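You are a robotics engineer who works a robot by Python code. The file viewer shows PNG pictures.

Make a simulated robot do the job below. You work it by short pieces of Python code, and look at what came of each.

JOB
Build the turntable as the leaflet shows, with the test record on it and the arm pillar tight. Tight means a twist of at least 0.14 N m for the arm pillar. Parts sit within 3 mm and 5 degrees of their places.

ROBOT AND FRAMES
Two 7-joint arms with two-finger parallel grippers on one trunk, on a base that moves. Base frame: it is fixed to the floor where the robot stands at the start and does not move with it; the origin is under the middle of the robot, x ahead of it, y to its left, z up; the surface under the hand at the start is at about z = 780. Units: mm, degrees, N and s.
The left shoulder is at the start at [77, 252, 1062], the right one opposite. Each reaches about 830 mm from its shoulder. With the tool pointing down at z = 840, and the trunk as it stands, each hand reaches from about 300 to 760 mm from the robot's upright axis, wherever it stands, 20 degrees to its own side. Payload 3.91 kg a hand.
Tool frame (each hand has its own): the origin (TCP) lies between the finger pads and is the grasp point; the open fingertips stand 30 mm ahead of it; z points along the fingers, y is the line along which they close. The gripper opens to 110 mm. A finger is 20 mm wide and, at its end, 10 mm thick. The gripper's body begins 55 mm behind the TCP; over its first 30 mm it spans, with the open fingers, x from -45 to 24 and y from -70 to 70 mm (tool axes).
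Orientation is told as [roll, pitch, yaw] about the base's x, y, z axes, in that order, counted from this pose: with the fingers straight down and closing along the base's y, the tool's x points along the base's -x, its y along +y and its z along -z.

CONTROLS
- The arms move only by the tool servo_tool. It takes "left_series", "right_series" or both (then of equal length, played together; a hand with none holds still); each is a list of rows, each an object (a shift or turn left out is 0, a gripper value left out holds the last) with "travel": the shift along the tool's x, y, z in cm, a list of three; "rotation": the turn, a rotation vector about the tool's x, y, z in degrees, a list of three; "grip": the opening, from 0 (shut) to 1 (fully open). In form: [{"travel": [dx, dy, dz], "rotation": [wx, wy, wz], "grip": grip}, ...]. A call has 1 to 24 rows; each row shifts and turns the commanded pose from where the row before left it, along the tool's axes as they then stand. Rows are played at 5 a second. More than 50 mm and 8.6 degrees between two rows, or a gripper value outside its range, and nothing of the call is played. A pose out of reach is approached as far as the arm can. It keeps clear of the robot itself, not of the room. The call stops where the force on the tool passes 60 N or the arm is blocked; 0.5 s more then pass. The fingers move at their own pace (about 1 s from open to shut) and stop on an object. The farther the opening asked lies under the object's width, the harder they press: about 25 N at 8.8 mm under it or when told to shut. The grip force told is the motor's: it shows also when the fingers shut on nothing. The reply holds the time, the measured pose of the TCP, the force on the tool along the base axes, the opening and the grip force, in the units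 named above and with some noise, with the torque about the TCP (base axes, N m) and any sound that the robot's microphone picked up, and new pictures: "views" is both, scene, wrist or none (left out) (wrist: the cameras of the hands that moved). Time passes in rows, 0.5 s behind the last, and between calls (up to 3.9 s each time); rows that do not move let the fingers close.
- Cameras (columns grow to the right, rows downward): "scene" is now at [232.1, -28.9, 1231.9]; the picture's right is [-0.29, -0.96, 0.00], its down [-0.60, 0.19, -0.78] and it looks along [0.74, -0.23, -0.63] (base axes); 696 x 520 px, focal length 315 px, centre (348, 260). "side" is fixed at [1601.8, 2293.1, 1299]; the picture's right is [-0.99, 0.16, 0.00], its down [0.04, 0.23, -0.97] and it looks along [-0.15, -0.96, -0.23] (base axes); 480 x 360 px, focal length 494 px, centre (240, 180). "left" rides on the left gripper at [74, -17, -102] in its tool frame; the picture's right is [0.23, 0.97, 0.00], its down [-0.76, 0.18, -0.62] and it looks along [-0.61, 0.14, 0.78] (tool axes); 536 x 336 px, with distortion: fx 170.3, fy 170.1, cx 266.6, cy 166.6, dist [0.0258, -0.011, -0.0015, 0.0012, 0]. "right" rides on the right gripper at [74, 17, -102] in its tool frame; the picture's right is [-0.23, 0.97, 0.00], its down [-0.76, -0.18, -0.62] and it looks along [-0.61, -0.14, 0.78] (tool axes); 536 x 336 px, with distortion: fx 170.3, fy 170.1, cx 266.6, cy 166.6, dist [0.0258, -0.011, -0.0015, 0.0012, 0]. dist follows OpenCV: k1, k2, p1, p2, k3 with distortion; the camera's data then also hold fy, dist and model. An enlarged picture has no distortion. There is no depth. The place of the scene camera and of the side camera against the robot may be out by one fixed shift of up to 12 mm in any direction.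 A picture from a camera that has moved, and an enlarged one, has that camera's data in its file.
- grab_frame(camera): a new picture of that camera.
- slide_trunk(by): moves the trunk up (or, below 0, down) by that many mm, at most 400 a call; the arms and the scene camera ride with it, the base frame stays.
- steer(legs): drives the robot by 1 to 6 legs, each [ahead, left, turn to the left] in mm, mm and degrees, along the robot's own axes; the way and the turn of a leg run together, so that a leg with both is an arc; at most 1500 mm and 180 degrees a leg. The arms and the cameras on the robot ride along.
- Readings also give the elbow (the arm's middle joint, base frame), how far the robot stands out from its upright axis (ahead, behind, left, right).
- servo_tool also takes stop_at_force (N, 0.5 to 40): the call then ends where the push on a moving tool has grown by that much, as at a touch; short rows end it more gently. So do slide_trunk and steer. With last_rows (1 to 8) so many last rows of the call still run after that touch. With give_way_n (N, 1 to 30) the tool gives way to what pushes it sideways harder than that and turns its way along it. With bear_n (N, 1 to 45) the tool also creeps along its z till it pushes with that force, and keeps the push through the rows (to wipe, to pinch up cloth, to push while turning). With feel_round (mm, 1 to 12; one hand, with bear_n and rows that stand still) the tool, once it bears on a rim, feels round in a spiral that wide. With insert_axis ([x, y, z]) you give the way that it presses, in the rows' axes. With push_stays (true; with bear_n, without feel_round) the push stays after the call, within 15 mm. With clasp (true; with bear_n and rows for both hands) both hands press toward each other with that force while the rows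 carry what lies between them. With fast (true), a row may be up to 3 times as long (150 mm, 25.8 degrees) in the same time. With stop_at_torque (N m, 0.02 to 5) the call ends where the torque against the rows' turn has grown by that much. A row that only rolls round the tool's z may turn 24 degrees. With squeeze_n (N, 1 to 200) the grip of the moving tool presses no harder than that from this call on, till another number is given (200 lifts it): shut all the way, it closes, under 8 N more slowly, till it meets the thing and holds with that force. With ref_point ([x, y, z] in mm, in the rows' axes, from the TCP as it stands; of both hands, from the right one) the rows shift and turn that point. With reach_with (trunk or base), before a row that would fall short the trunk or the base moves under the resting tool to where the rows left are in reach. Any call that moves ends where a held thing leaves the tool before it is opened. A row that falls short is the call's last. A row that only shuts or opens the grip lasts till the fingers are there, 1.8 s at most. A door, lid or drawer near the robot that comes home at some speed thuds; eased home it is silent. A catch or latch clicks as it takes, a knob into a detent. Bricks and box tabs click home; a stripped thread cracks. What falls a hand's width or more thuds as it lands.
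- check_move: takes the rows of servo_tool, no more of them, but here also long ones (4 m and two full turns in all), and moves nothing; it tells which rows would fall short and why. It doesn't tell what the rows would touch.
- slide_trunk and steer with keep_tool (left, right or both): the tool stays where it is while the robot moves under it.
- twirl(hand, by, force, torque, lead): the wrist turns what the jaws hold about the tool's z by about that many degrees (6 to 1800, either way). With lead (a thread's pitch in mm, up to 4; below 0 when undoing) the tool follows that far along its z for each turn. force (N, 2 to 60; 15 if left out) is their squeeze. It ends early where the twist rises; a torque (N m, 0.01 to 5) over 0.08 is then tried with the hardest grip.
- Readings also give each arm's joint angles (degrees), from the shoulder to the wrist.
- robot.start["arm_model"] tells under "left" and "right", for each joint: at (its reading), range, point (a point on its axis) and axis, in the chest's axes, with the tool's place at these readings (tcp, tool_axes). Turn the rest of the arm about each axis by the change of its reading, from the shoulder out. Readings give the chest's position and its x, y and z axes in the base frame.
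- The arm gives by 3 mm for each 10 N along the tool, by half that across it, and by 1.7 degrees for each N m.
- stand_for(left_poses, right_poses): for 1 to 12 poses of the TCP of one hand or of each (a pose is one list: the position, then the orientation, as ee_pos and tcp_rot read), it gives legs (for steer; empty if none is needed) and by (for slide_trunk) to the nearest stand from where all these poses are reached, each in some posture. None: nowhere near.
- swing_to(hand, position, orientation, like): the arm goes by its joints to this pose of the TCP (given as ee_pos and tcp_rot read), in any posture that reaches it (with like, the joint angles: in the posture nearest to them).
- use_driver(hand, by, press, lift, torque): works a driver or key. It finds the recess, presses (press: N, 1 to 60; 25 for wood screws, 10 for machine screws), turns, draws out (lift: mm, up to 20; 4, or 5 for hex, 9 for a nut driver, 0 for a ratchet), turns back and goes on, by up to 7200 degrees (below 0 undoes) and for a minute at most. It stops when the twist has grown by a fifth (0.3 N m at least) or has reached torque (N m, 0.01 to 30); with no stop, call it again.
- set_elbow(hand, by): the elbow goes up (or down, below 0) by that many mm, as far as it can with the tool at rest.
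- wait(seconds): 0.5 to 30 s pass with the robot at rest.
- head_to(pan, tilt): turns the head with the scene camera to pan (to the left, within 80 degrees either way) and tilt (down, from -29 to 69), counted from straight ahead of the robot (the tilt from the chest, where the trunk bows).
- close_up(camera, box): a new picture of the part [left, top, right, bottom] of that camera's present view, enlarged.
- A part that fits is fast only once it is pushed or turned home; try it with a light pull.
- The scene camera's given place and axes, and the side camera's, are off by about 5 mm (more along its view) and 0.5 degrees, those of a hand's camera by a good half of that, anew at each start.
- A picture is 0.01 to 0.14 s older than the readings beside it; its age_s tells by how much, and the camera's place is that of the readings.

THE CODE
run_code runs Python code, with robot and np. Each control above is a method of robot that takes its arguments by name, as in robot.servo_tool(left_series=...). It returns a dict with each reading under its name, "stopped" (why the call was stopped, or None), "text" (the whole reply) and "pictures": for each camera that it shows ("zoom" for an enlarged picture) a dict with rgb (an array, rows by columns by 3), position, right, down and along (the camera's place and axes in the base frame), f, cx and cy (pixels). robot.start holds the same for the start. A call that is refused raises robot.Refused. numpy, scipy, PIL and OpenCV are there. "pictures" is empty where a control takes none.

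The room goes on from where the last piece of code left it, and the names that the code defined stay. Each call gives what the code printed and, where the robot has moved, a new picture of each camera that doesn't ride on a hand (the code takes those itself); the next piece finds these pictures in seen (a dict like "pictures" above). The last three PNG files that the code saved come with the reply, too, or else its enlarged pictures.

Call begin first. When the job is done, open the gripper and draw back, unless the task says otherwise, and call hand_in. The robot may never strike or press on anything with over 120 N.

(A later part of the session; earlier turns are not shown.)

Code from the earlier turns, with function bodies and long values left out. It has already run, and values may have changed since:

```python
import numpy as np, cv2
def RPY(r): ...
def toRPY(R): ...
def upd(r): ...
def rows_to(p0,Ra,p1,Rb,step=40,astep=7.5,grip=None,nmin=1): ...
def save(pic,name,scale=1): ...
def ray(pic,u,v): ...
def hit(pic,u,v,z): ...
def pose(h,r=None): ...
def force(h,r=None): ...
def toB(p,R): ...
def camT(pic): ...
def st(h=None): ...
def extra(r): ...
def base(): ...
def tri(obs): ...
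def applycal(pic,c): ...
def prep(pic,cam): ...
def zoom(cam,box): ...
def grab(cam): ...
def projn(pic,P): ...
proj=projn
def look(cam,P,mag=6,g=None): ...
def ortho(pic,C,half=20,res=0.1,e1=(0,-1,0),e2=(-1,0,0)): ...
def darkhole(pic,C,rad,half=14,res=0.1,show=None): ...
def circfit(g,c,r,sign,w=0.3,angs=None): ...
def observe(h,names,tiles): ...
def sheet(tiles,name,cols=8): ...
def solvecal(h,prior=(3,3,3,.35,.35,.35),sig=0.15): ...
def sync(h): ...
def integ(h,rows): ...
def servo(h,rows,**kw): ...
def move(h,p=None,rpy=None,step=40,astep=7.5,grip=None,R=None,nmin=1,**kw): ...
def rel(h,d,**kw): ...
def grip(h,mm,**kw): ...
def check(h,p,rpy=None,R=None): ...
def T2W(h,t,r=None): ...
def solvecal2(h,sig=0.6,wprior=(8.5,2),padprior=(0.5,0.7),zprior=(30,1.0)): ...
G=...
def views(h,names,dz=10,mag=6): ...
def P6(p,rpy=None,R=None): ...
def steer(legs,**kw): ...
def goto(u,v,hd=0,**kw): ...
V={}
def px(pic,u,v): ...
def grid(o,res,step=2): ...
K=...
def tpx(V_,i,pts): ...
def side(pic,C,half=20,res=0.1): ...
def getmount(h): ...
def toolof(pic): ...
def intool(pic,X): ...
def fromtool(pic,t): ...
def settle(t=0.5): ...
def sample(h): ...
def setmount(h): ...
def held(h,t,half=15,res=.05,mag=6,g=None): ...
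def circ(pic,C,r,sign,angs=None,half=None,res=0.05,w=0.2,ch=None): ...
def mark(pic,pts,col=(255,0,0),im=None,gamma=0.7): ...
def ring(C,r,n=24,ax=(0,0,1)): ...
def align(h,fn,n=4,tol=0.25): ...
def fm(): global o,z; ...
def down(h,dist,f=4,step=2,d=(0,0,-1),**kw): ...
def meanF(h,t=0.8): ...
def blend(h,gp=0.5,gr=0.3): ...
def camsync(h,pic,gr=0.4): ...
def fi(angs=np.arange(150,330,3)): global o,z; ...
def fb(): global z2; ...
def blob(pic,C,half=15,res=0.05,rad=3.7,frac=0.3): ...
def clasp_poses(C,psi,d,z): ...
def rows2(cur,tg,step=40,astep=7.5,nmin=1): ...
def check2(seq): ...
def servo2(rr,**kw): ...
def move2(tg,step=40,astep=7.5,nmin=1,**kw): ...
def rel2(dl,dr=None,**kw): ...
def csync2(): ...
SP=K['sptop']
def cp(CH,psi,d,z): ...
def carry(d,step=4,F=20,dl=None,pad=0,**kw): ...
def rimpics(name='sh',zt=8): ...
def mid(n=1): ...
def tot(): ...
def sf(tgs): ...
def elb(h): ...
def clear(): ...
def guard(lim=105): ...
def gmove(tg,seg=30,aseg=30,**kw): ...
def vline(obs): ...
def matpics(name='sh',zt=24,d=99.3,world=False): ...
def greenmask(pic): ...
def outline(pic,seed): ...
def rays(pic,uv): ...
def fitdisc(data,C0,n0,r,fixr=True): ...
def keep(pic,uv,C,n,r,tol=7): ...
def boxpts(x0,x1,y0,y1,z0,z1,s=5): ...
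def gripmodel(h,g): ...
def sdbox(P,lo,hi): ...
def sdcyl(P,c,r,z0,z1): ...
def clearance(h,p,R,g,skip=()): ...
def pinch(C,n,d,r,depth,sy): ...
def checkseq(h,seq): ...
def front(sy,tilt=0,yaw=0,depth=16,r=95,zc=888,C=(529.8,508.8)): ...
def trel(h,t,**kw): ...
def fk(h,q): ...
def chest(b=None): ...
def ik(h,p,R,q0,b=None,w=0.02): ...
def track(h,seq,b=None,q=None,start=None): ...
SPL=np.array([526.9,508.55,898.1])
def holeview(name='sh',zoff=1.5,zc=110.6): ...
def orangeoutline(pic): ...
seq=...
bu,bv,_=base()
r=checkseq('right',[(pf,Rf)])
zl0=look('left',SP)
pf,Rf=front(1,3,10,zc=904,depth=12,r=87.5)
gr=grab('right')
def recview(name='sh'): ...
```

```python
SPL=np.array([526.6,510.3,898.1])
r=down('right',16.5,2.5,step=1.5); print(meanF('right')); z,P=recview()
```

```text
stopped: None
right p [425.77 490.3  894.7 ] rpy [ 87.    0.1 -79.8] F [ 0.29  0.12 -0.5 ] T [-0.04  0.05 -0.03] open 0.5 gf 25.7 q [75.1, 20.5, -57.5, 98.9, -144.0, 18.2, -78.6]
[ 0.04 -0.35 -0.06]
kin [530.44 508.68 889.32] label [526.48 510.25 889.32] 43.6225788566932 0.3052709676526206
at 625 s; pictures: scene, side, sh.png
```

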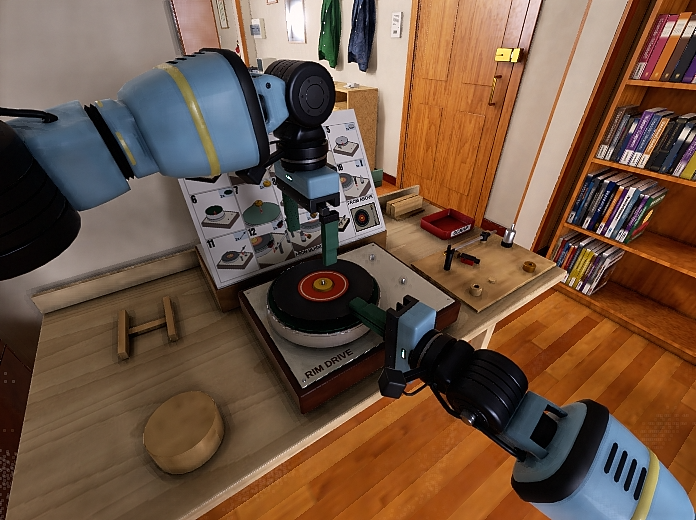

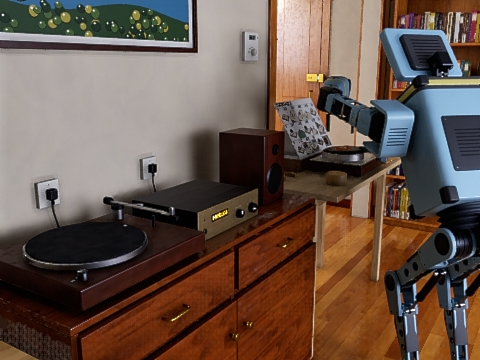

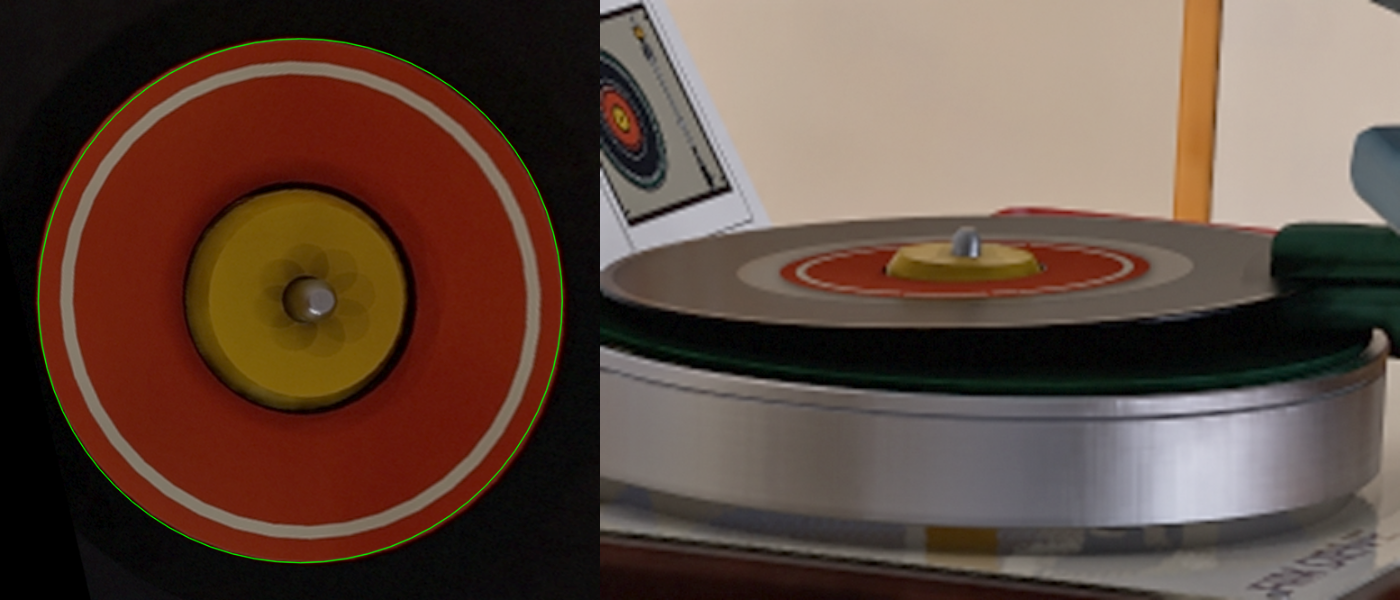

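```python
rel('right',[0,0,1.2],grip=5.5/110); grip('right',5.5); print(meanF('right')); st('right')
d=-np.array([np.cos(np.radians(10)),np.sin(np.radians(10)),0])
r=rel('right',d*30,step=2.5,stop_at_force=5); print(r['stopped']); settle(1); st('right')
z=look('left',[527,510,881],mag=2); save(mark(z,ring([526.6,510.3,881],87.5,90)),'sh1',2); save(mark(zoom('side',[320,135,370,172]),[]),'sh',2)
```

```text
[-0.12  0.31 -0.15]
right p [428.44 491.95 894.8 ] rpy [ 87.    0.1 -79.8] F [ 0.33 -0.38 -0.1 ] T [-0.05  0.01  0.02] open 5.9 gf 0.4 q [75.1, 20.3, -57.4, 98.9, -144.1, 18.4, -78.6]
None
right p [398.04 485.93 895.9 ] rpy [ 87.    0.1 -79.8] F [ 0.19 -0.37  0.4 ] T [0.02 0.01 0.01] open 5.9 gf 0.0 q [72.8, 24.9, -56.1, 104.5, -143.7, 19.1, -78.2]
at 631 s; pictures: scene, side, sh1.png, sh.png
```

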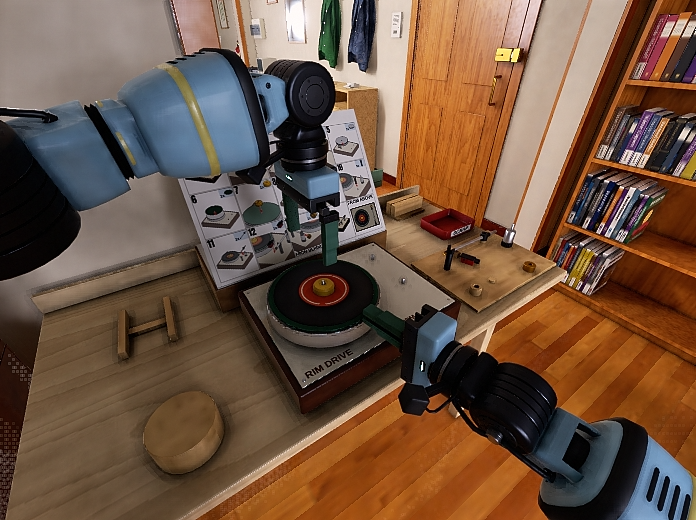

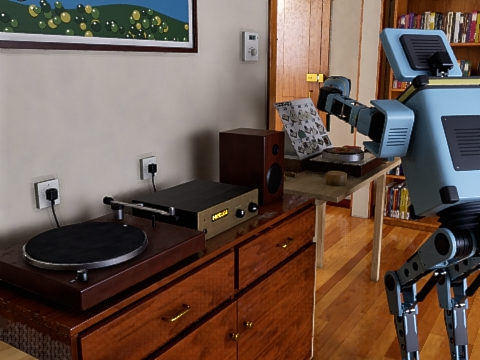

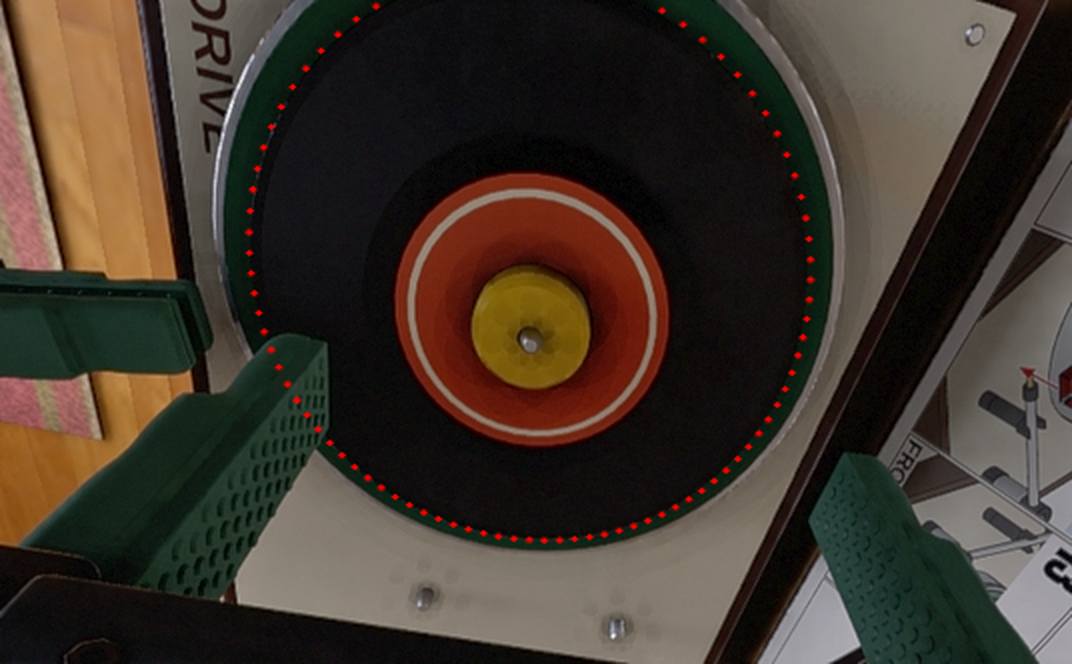

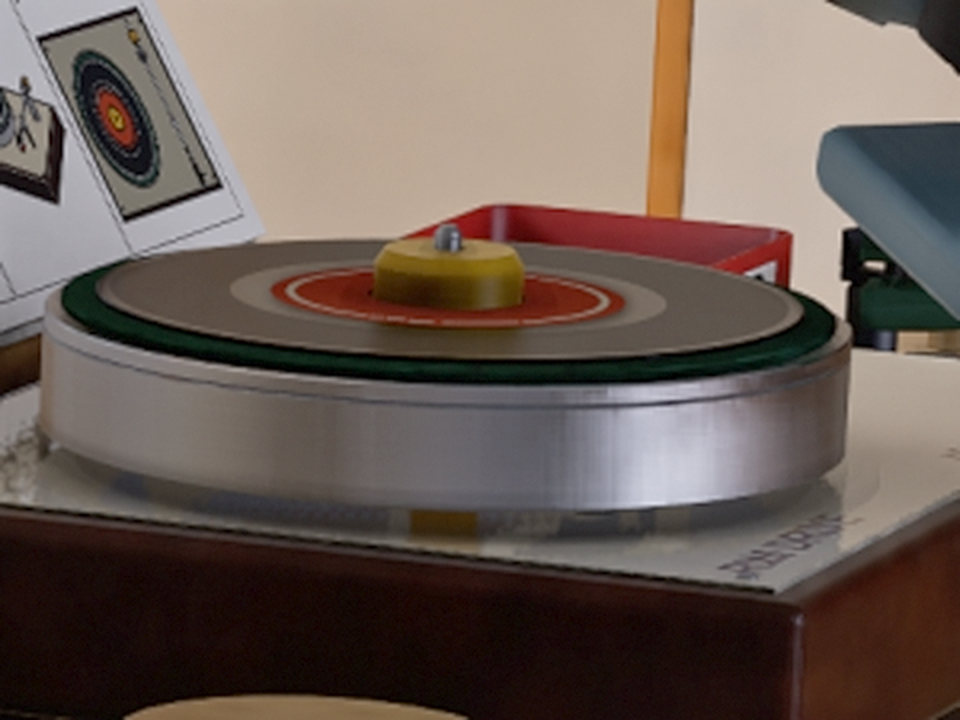

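```python
gmove({'left':(np.array([380,760,1010.]),RPY([0,0,-60]))},seg=70)
rel('right',[-50,-10,70],step=20)
move('right',[200,430,1000],[0,0,-45],step=20,astep=5,grip=60/110); st('right')
goto(-30,620,-45); steer([[0,0,45]]); goto(90,400,0); csync2(); st()
move('right',[480,120,1000],[0,0,0]); move('left',[430,700,1010],[0,0,-15])
upd(robot.head_to(pan=0,tilt=32)); gs=grab('scene')
def leaf(a,b): # a: 0 left..1 right, b: 0 bottom..1 top
    BL,BR,TL,TR=np.array([688,662,847.]),np.array([684,240,848.]),np.array([838,662,1108.]),np.array([835,242,1109.])
    return (1-b)*((1-a)*BL+a*BR)+b*((1-a)*TL+a*TR)
for i,(a,b) in enumerate([(.3,.17),(.5,.17),(.88,.17)]):
    z=look('scene',leaf(a,b),g=gs,mag=6); save(z,'l%d'%i,1.5)
```

```text
clear 121 [ 528.33 1028.36 1154.1 ]
right p [ 200.63  430.27 1000.1 ] rpy [  0.    0.1 -45. ] F [-0.42  0.03  0.4 ] T [-0.02 -0.02 -0.02] open 59.6 gf 0.1 q [130.4, 35.2, -79.2, 107.3, -78.3, 102.8, -106.8]
base [-25.41 623.99 -44.2 ]
base [-28.36 622.35   1.2 ]
base [ 92.37 399.49  -0.1 ]
left p [ 451.49  614.81 1005.9 ] rpy [  0.1   0.1 -14.4] F [ 0.15  0.13 -1.  ] T [-0.   -0.01  0.  ] open 109.7 gf 0.1 q [146.5, 55.7, -90.3, 132.7, 113.9, -95.2, 63.9]
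right p [ 562.3  255.2 1001.6] rpy [-0.1 -0.1  0.5] F [-0.09 -0.21  0.3 ] T [ 0.02  0.01 -0.04] open 59.6 gf 0.0 q [130.4, 35.2, -79.1, 107.2, -78.4, 102.9, -106.8]
  !! cmd-meas [-0.78 -1.75 -3.6 ] 0.17315466812085864
at 655 s; pictures: scene, side, l0.png, l1.png, l2.png
```

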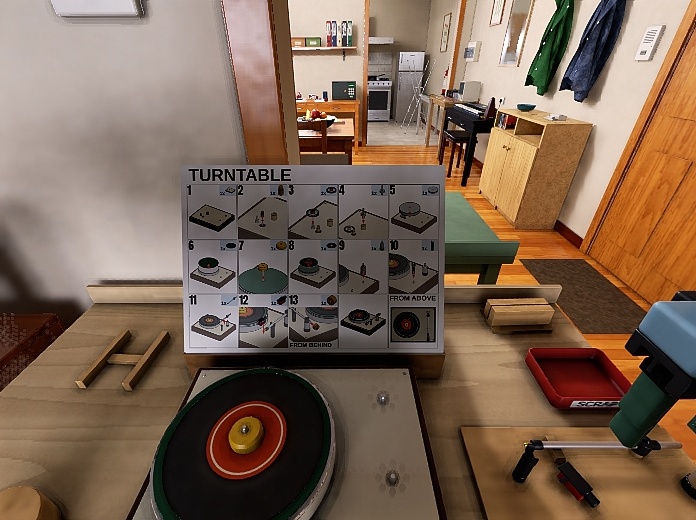

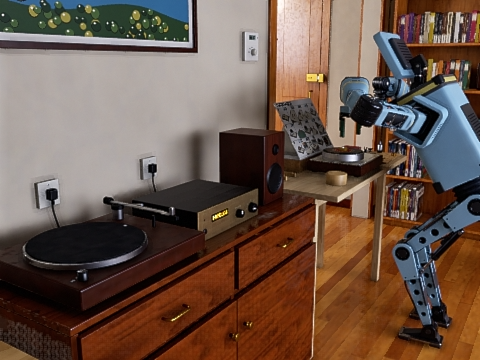

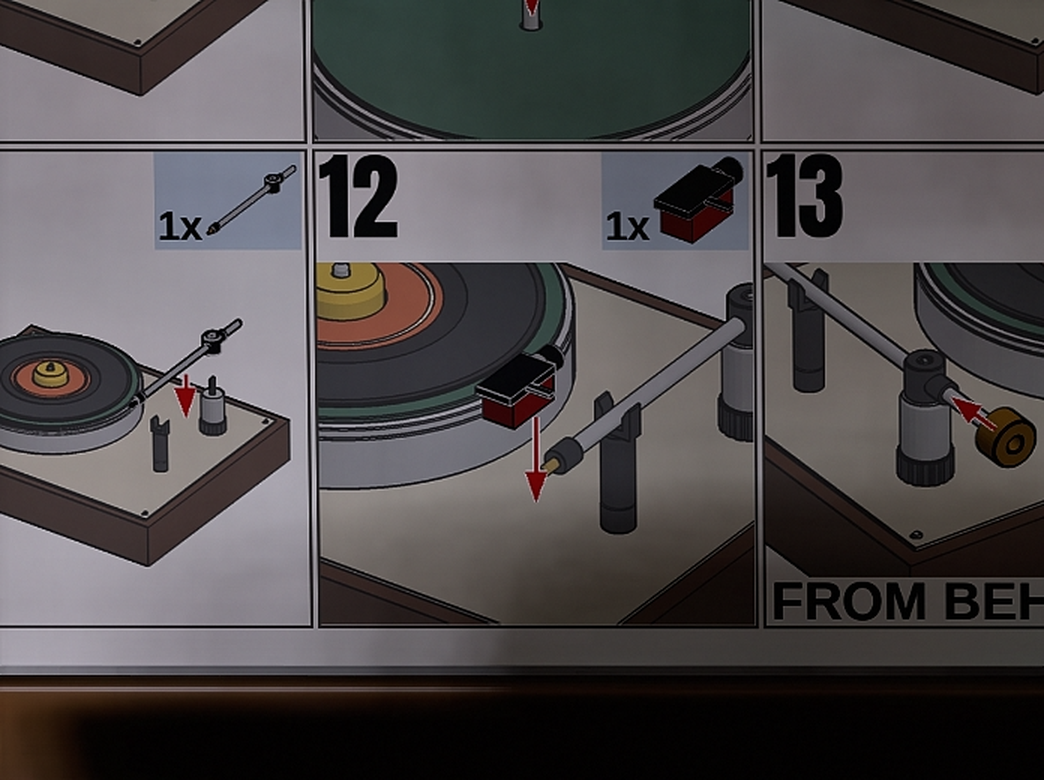

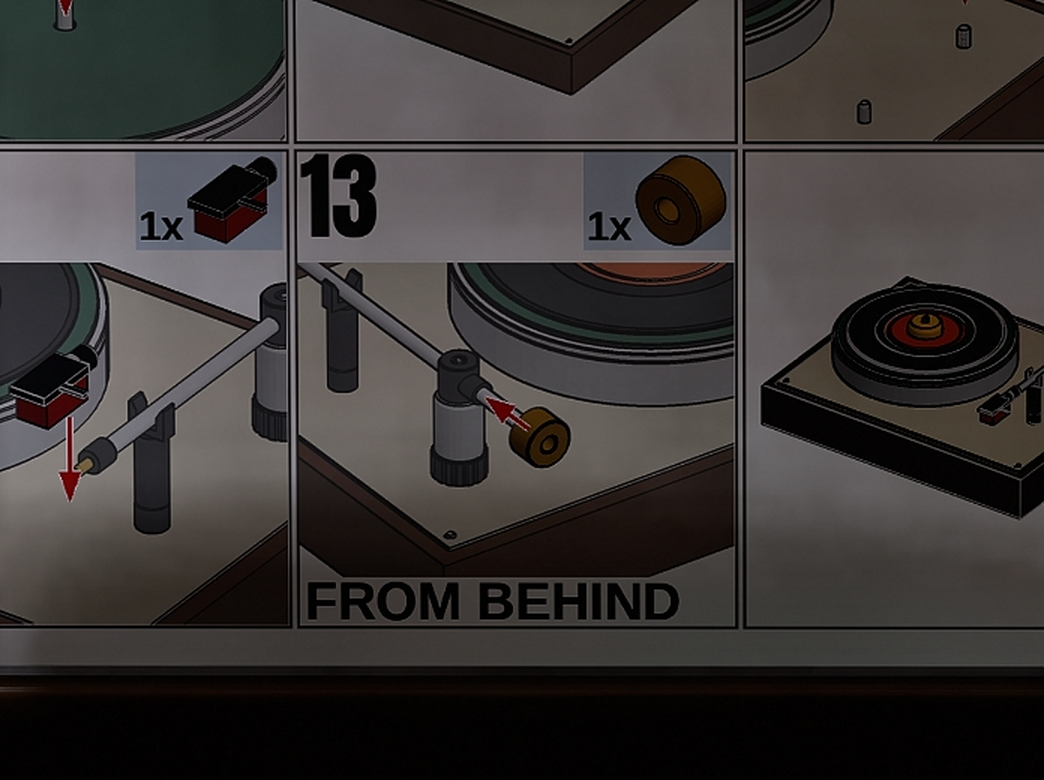

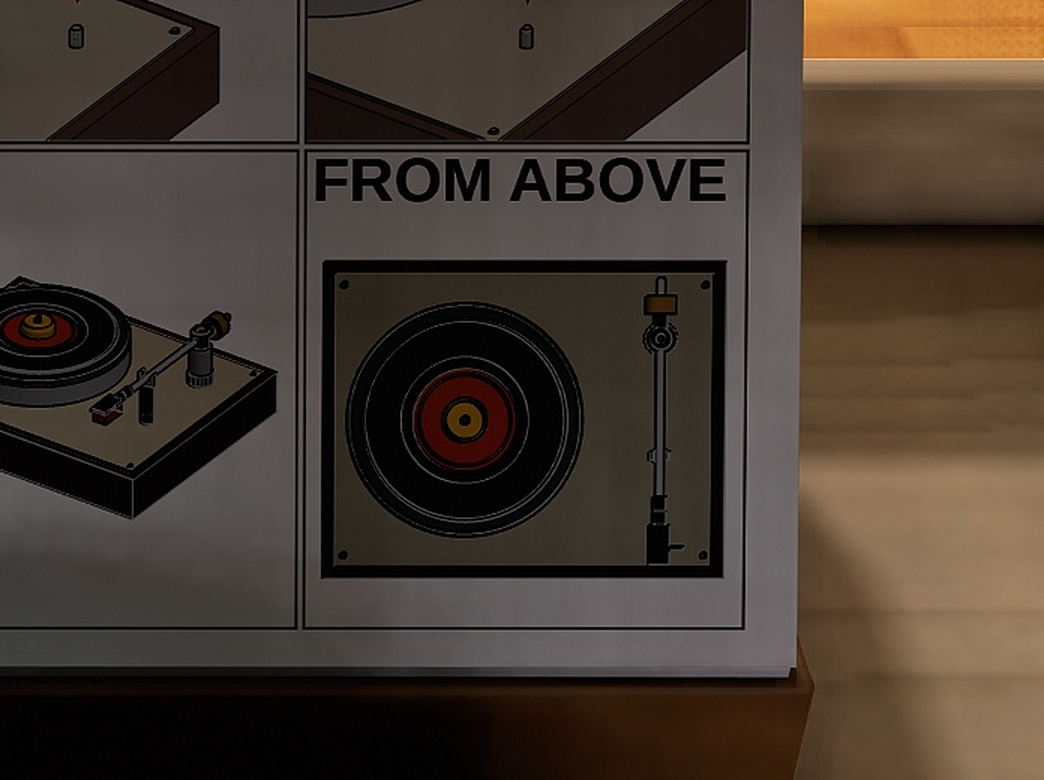

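```python
upd(robot.head_to(pan=-12,tilt=50))
G['reststud']=np.array([499,343,838.]);G['pillarstud']=np.array([599,343,838.]); V['reststud']=[];V['pillarstud']=[]
grip('right',110); tiles=[]
for p,rpy in [([560,343,930],[0,0,0]),([550,330,930],[0,0,-90]),([550,343,930],[0,0,60]),([540,343,930],[0,0,-170])]:
    move('right',p,rpy); tiles+=views('right',['reststud','pillarstud'],dz=6); camsync('right',V['reststud'][-1]); st('right')
sheet(tiles[0::2]+tiles[1::2],'sh',4)
```

```text
right p [559.96 344.32 930.3 ] rpy [ 0.1  0.  -0. ] F [-0.26 -0.62  0.4 ] T [-0.02  0.01  0.01] open 110.1 gf 0.1 q [129.7, 22.4, -87.2, 103.5, -82.3, 93.8, -98.7]
  !! cmd-meas [ 3.34 -0.51 -3.  ] 0.10000000000000751
right p [546.72 330.43 933.  ] rpy [  0.    0.  -89.9] F [-0.82 -0.58 -0.3 ] T [-0.02  0.01  0.02] open 110.1 gf 0.1 q [132.5, 25.3, -90.9, 107.6, -80.2, 90.5, -8.1]
right p [548.85 344.6  930.4 ] rpy [ 0.1 -0.1 60.1] F [-0.36 -0.05 -0.4 ] T [-0.01 -0.02 -0.01] open 110.1 gf 0.1 q [127.3, 22.8, -84.8, 105.9, -83.8, 95.4, -156.8]
  >> right hand out of reach, approached as far as the arm can: row 3 (row 3: joint 7 at its end (1 is at the shoulder); short by 0.0 mm and 5.0 degrees)
right p [548.47 343.21 931.7 ] rpy [ 0.  -0.1 76.1] F [-0.21  0.09  0.  ] T [-0.04 -0.   -0.02] open 110.1 gf 0.1 q [120.1, 22.0, -77.1, 106.1, -88.6, 102.1, -172.4]
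at 670 s; pictures: scene, side
```

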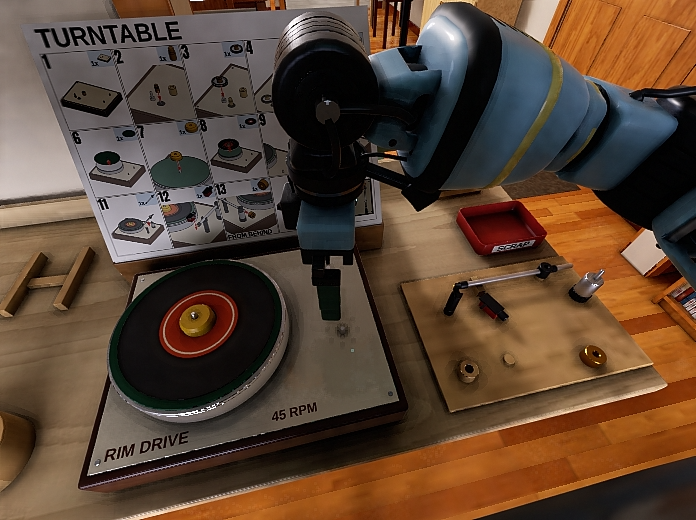

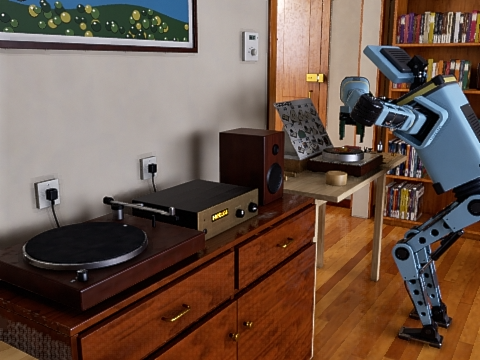

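```python
tl=[grid(mark(dict(rgb=ortho(z,G[n]+[0,0,12],16,.08)),[]),.08,2) for n in('reststud','pillarstud') for z in V[n]]
sheet(tl,'sh',4)
```

```text
at 670 s; pictures: sh.png
```

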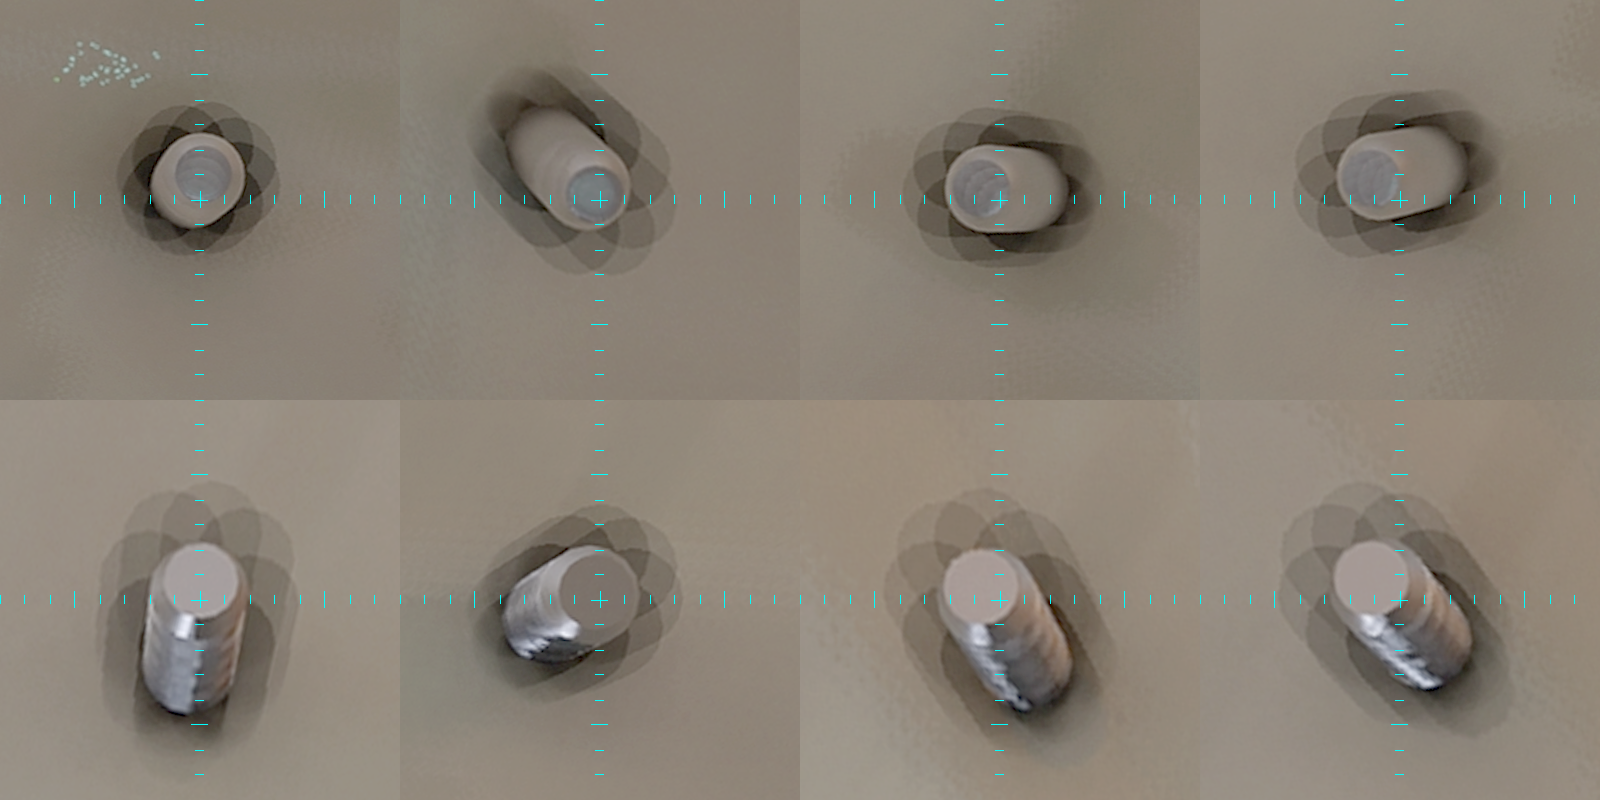

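```python
def opt(pic,C,x,y,n=400,res=.08):
    P=np.array(C,float)+np.array([-(y-(n-1)/2),-(x-(n-1)/2),0])*res; return (pic,*proj(pic,P))
K['reststud'],e=tri([opt(z,G['reststud']+[0,0,12],x_,y_) for z,(x_,y_) in zip(V['reststud'],[(202,175),(194,194),(181,189),(170,178)])]); print(K['reststud'],e)
K['pillarstud'],e=tri([opt(z,G['pillarstud']+[0,0,12],x_,y_) for z,(x_,y_) in zip(V['pillarstud'],[(201,181),(198,190),(180,186),(171,178)])]); print(K['pillarstud'],e)
G['pillar']=np.array([512,-30,820.]); V['pillar']=[]; tiles=[]
move('right',[520,200,950],[0,0,0])
for p,rpy in [([512,-25,930],[0,0,0]),([505,-15,930],[0,0,-90]),([500,-20,930],[0,0,-175])]:
    move('right',p,rpy); tiles+=views('right',['pillar'],dz=15,mag=4.5); camsync('right',V['pillar'][-1]); st('right')
sheet(tiles,'sh',3)
```

```text
[500.45 343.8  852.74] [0.8, 0.56, 0.67, 0.67]
[599.07 343.75 852.62] [0.68, 0.33, 0.38, 0.58]
right p [512.44 -25.98 929.2 ] rpy [-0.1  0.   0.1] F [-0.16 -0.27 -0.6 ] T [ 0.01 -0.02  0.01] open 110.1 gf 0.1 q [122.1, 80.5, -78.4, 115.9, -85.2, 100.1, -144.5]
  !! cmd-meas [ 3.61 -0.21 -2.5 ] 0.17315466812087002
right p [501.32 -14.71 932.4 ] rpy [ -0.2  -0.3 -89.6] F [-0.29 -0.12 -0.3 ] T [ 0.01 -0.04  0.03] open 110.1 gf 0.0 q [117.5, 80.8, -73.9, 118.8, -85.1, 100.7, -52.2]
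right p [499.48 -18.7  929.7 ] rpy [  -0.1    0.1 -175. ] F [-0.07 -0.99  0.1 ] T [0.02 0.01 0.02] open 110.1 gf 0.0 q [116.5, 81.8, -73.8, 119.4, -85.5, 99.6, 32.6]
at 682 s; pictures: scene, side, sh.png
```

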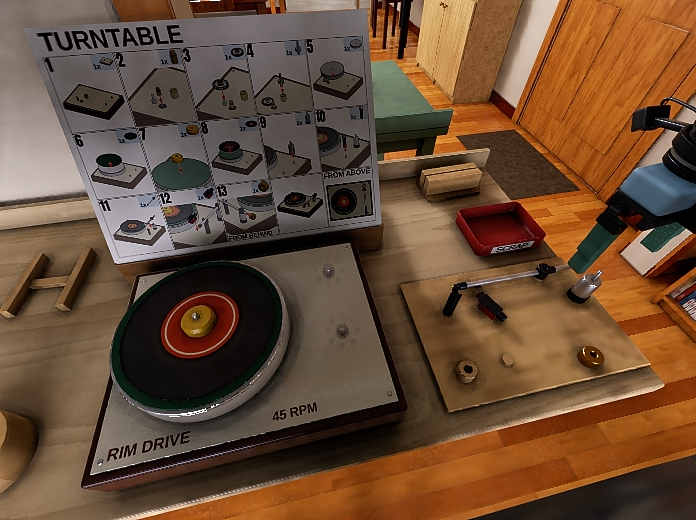

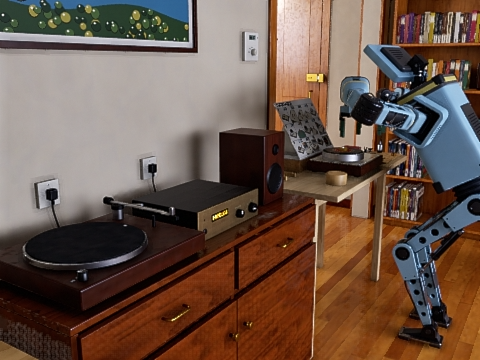

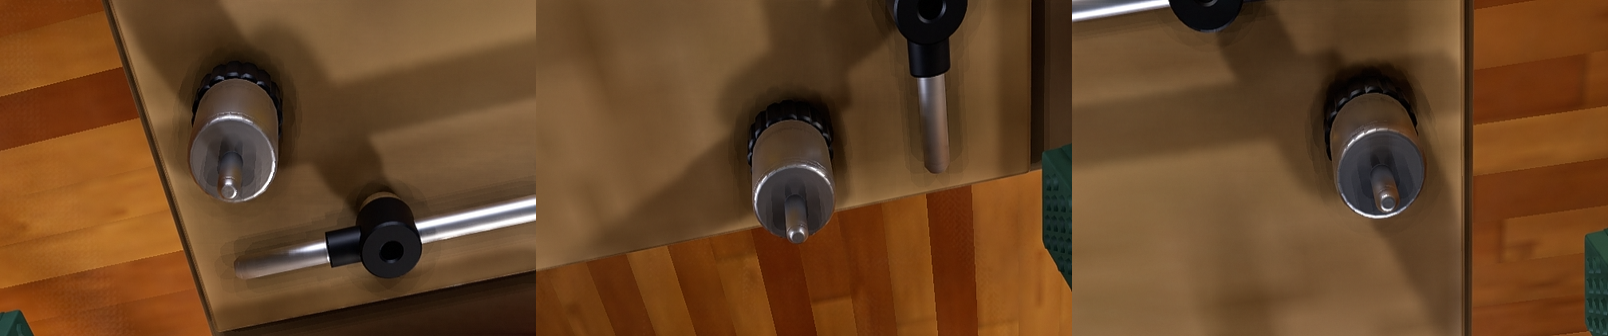

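```python
m=V['pillar']
K['pillar'],e=tri([px(m[0],229,191),px(m[1],798-536,236),px(m[2],1387-1072,202)]); print(K['pillar'],e)
Sh,e=tri([px(m[0],232.5,158),px(m[1],793.5-536,201),px(m[2],1380-1072,172)]); print(Sh,e)
print('hub',tri([px(m[0],393,251),px(m[1],929-536,8)]),'tail',tri([px(m[0],236,269),px(m[1],936-536,171)]))
tl=[];
for z in m:
    P,r_,e,o=circ(z,Sh,12.6,0,w=.12); print(P,r_); tl.append(cv2.resize(o,(400,400)))
tl.append(grid(side(m[1],[Sh[0],Sh[1],822],45,.225),.225,5))
sheet(tl,'sh',4)
```

```text
[508.28 -39.81 854.68] [0.67, 0.62, 0.56]
[508.05 -40.02 833.38] [0.83, 0.85, 0.71]
hub (array([552.04,  -0.48, 821.47]), [0.26, 0.26]) tail (array([551.6 , -51.33, 811.81]), [0.26, 0.26])
[509.1  -39.48 833.38] 11.470954002044255
[507.56 -41.14 833.38] 11.662717599396624
[508.   -40.46 833.38] 11.568251509390244
at 682 s; pictures: sh.png
```

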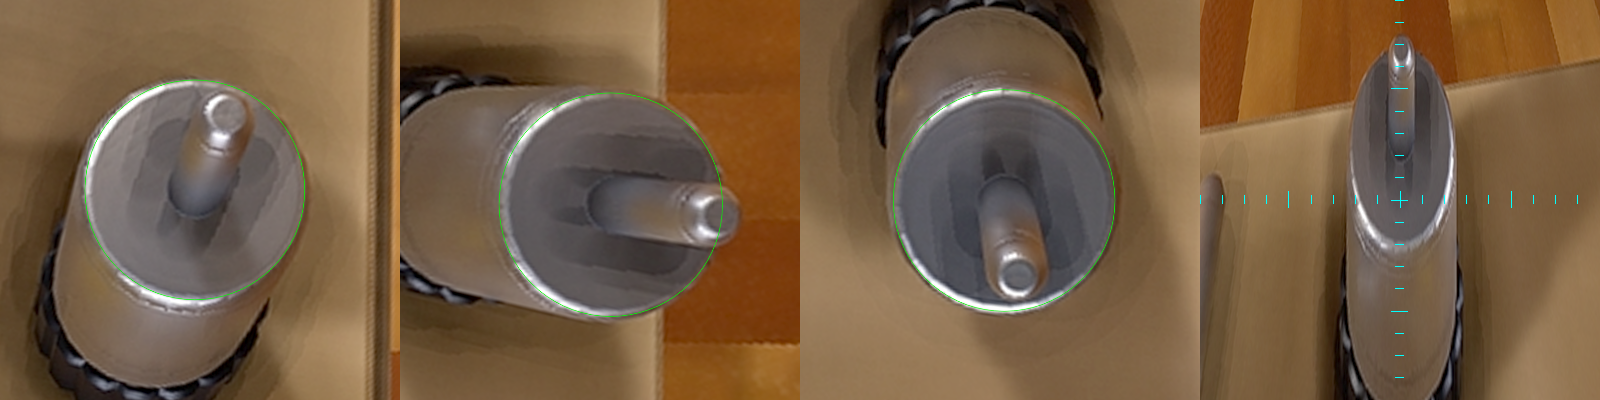

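```python
Sh=np.array([508.2,-40.1,833.4])
move('right',[505,-35,930],[0,0,-90]); move('right',[Sh[0],Sh[1],900],[0,0,0],grip=40/110); settle(); z=look('right',Sh); camsync('right',z); P,r_,e,o=circ(z,Sh,11.6,0,w=.15); print(P,r_,e)
move('right',[P[0],P[1],866],[0,0,0],step=10,stop_at_force=4); settle(); z=look('right',Sh); P,r_,e,o=circ(z,P,11.6,0,w=.12); t=intool(z,P); print(P,r_,e,t)
trel('right',[t[0],t[1],t[2]-2],step=6,stop_at_force=4); settle(); z=look('right',Sh); P,r_,e,o=circ(z,P,11.6,0,w=.12); t=intool(z,P); print(P,r_,e,t)
if np.hypot(t[0],t[1])>0.55: trel('right',[t[0],t[1],0])
grip('right',29); grip('right',0); print(meanF('right')); st('right'); zg=look('right',Sh); zt=toolof(zg)[0][2]-Sh[2]; print(zt)
rel('right',[0,0,40],step=10); print(meanF('right'))
z,o=held('right',[0,0,zt]); z2,o2=held('right',[0,0,zt-21.3])
save(np.hstack([grid(o,.05,1),grid(o2,.05,1)]),'sh')
```

```text
[506.12 -40.13 833.4 ] 11.445676744621744 0.06012827088853428
[506.43 -39.02 833.4 ] 12.002884444402206 0.16508650475331238 [ 2.49  1.69 31.13]
[507.45 -39.67 833.4 ] 11.280991462579806 0.052486770602664025 [-1.74 -0.35  2.61]
[ 0.07 -0.47 -0.16]
right p [505.44 -39.88 836.9 ] rpy [-0.1 -0.2 -0.2] F [ 0.3 -0.8 -0.8] T [-0.01 -0.03  0.01] open 23.9 gf 24.6 q [98.2, 82.9, -72.0, 116.3, -95.1, 86.2, -147.1]
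2.9892086804366045
[ 0.15  0.25 -0.82]
at 697 s; pictures: scene, side, sh.png
```

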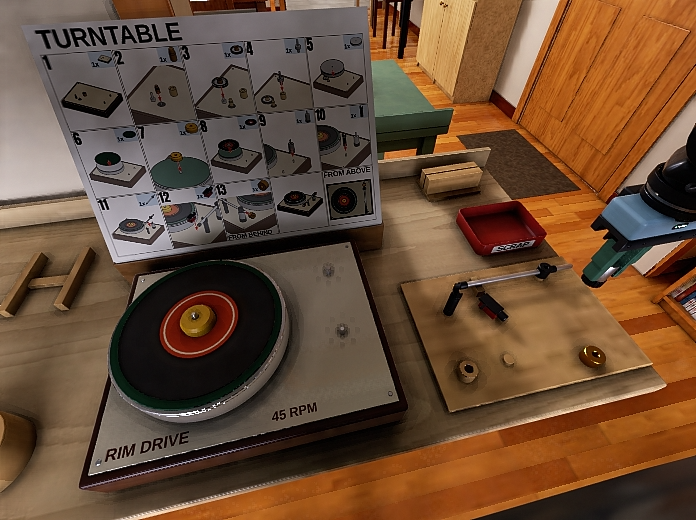

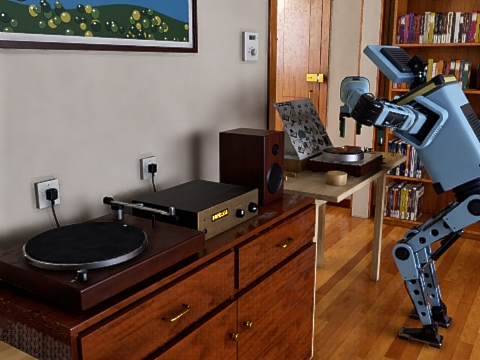

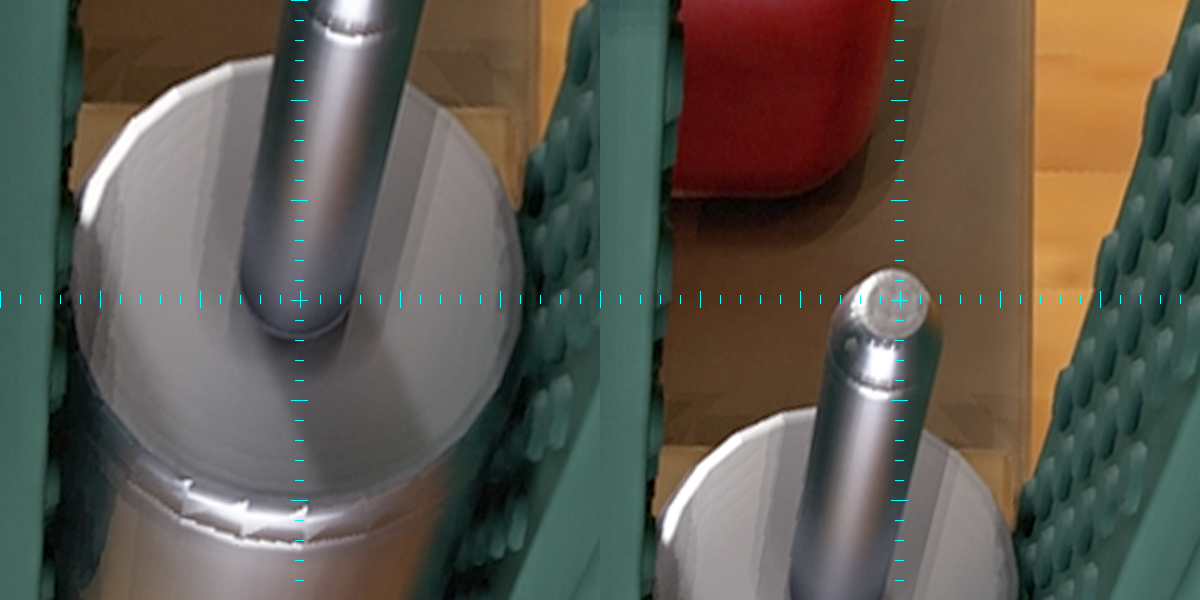

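```python
HP=np.array([-0.9,0,50.4]); T=K['pillarstud']; RS=K['reststud']
move('right',[508,-35,935]); move('right',[570,300,935],[0,0,30]); settle(); camsync('right',grab('right'))
fw=np.array([np.cos(np.radians(55)),np.sin(np.radians(55)),0])
move('right',T+fw*22+[0,0,912-T[2]],[0,0,55],step=15); settle(); g=grab('right'); camsync('right',g); st('right')
za=look('right',T,g=g); zb=look('right',RS,g=g)
save(np.hstack([grid(mark(dict(rgb=ortho(za,T,12,.04)),[]),.04,1),grid(mark(dict(rgb=ortho(zb,RS,12,.04)),[]),.04,1)]),'sh')
```

```text
!! cmd-meas [-1.77  3.71  1.8 ] 0.22360677504513002
right p [609.26 363.2  914.7 ] rpy [ 0.1 -0.2 55. ] F [ 0.13 -0.15 -0.6 ] T [ 0.01 -0.   -0.01] open 23.9 gf 24.8 q [121.5, 16.2, -80.9, 90.2, -90.9, 98.6, -161.4]
at 703 s; pictures: scene, side, sh.png
```

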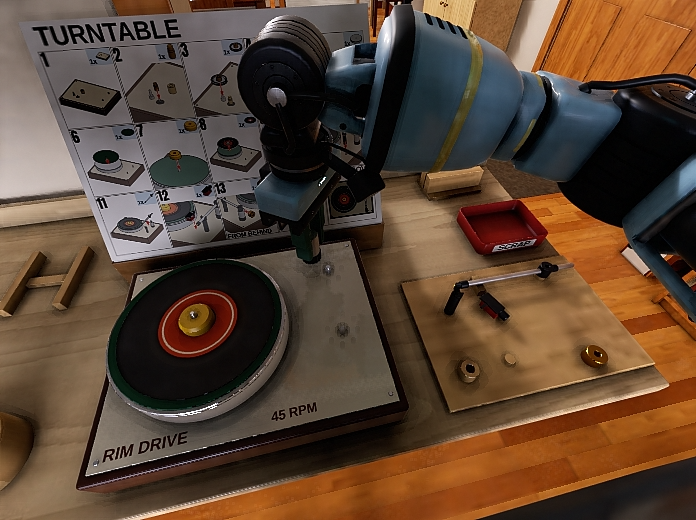

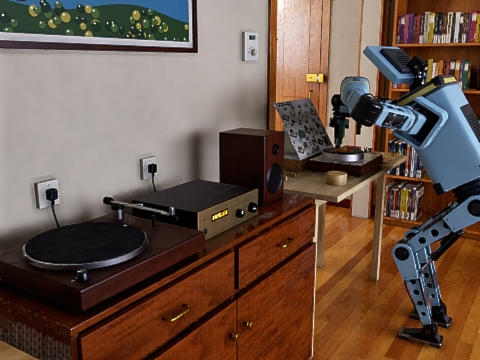

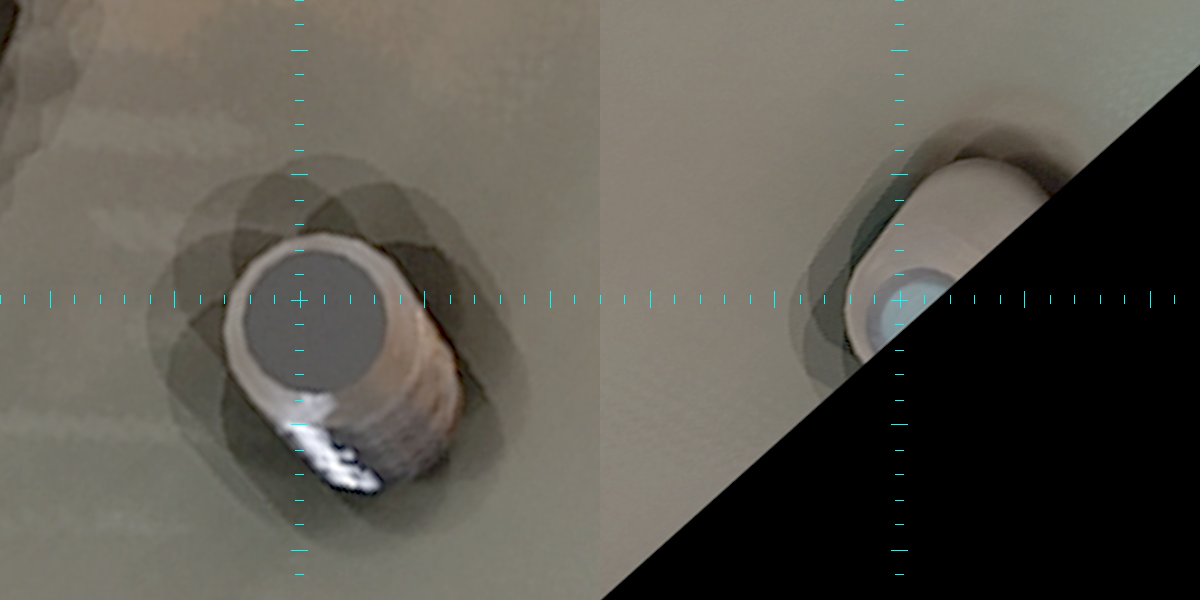

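```python
tip=np.array([598.2,343.15,852.6]); d=tip+[0,0,4]-fromtool(za,HP); print(d)
rel('right',d,step=6); settle(); zb=look('right',RS); print(fromtool(zb,HP)-T)
z=look('right',T,mag=5)
save(np.hstack([grid(mark(dict(rgb=ortho(zb,RS,12,.04)),[]),.04,1),cv2.resize(mark(z,ring(fromtool(z,HP),14)),(960,600))]),'sh')
```

```text
[-11.56 -21.11  -7.29]
[0.17 0.23 3.94]
at 705 s; pictures: scene, side, sh.png
```

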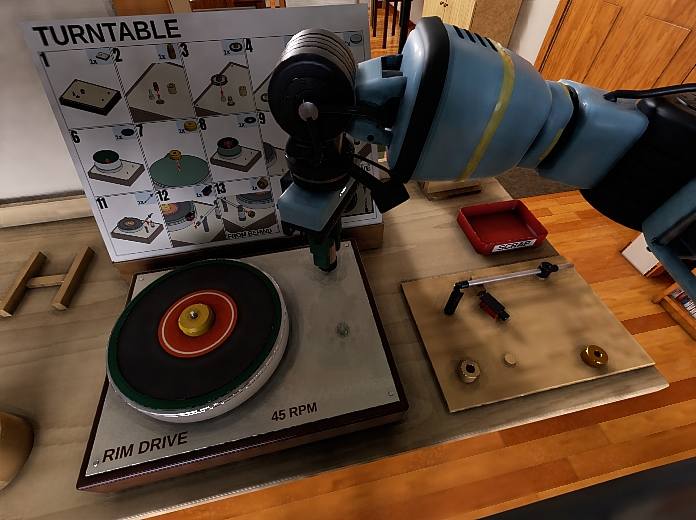

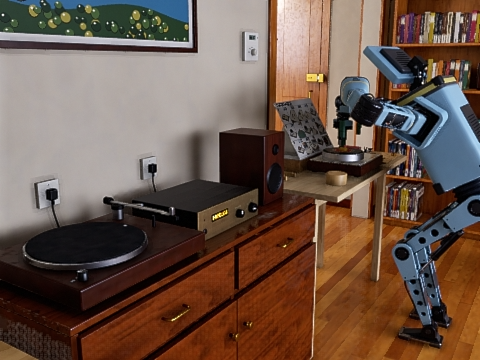

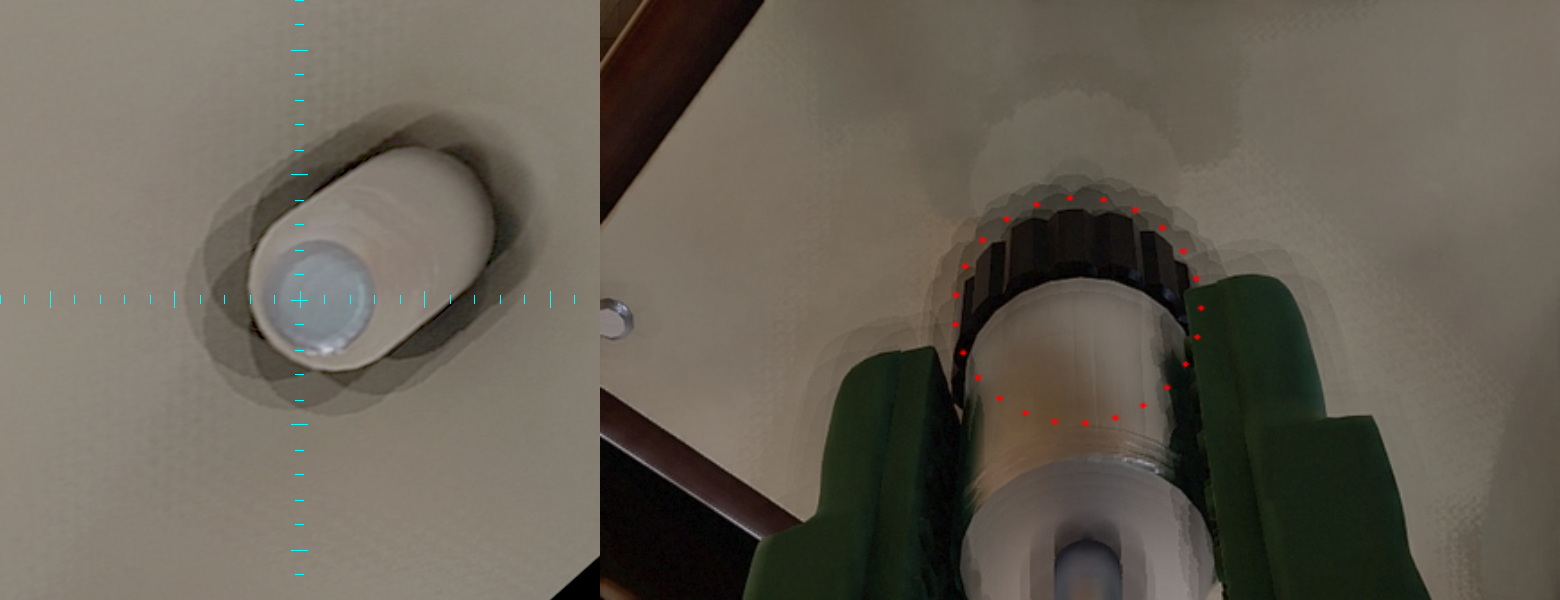

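```python
rel('right',[0.1,-0.9,-1]); 
down('right',20,4,step=1.25); print(meanF('right')); g=grab('right'); print(fromtool(g,HP))
save(mark(zoom('side',[330,135,370,165]),[]),'sh',2)
```

```text
>> stopped in row 12 (right hand): the force on the tool changed by as much as was asked; the commanded pose now lies on the row's line, as far along as the tool got
stopped: stopped in row 12 (right hand): the force on the tool changed by as much as was asked; the commanded pose now lies on the row's line, as far along as the tool got
right p [598.46 343.47 893.9 ] rpy [ 0.  -0.3 54.9] F [ 0.63 -1.18 -1.1 ] T [ 0.01 -0.07 -0.04] open 23.9 gf 25.4 q [120.0, 20.7, -82.7, 96.0, -91.7, 96.3, -160.1]
STOPPED: stopped in row 12 (right hand): the force on the tool changed by as much as was asked; the commanded pose now lies on the row's line, as far along as the tool got
[ 1.62 -0.42  0.37]
[599.41 342.12 842.71]
at 709 s; pictures: scene, side, sh.png
```

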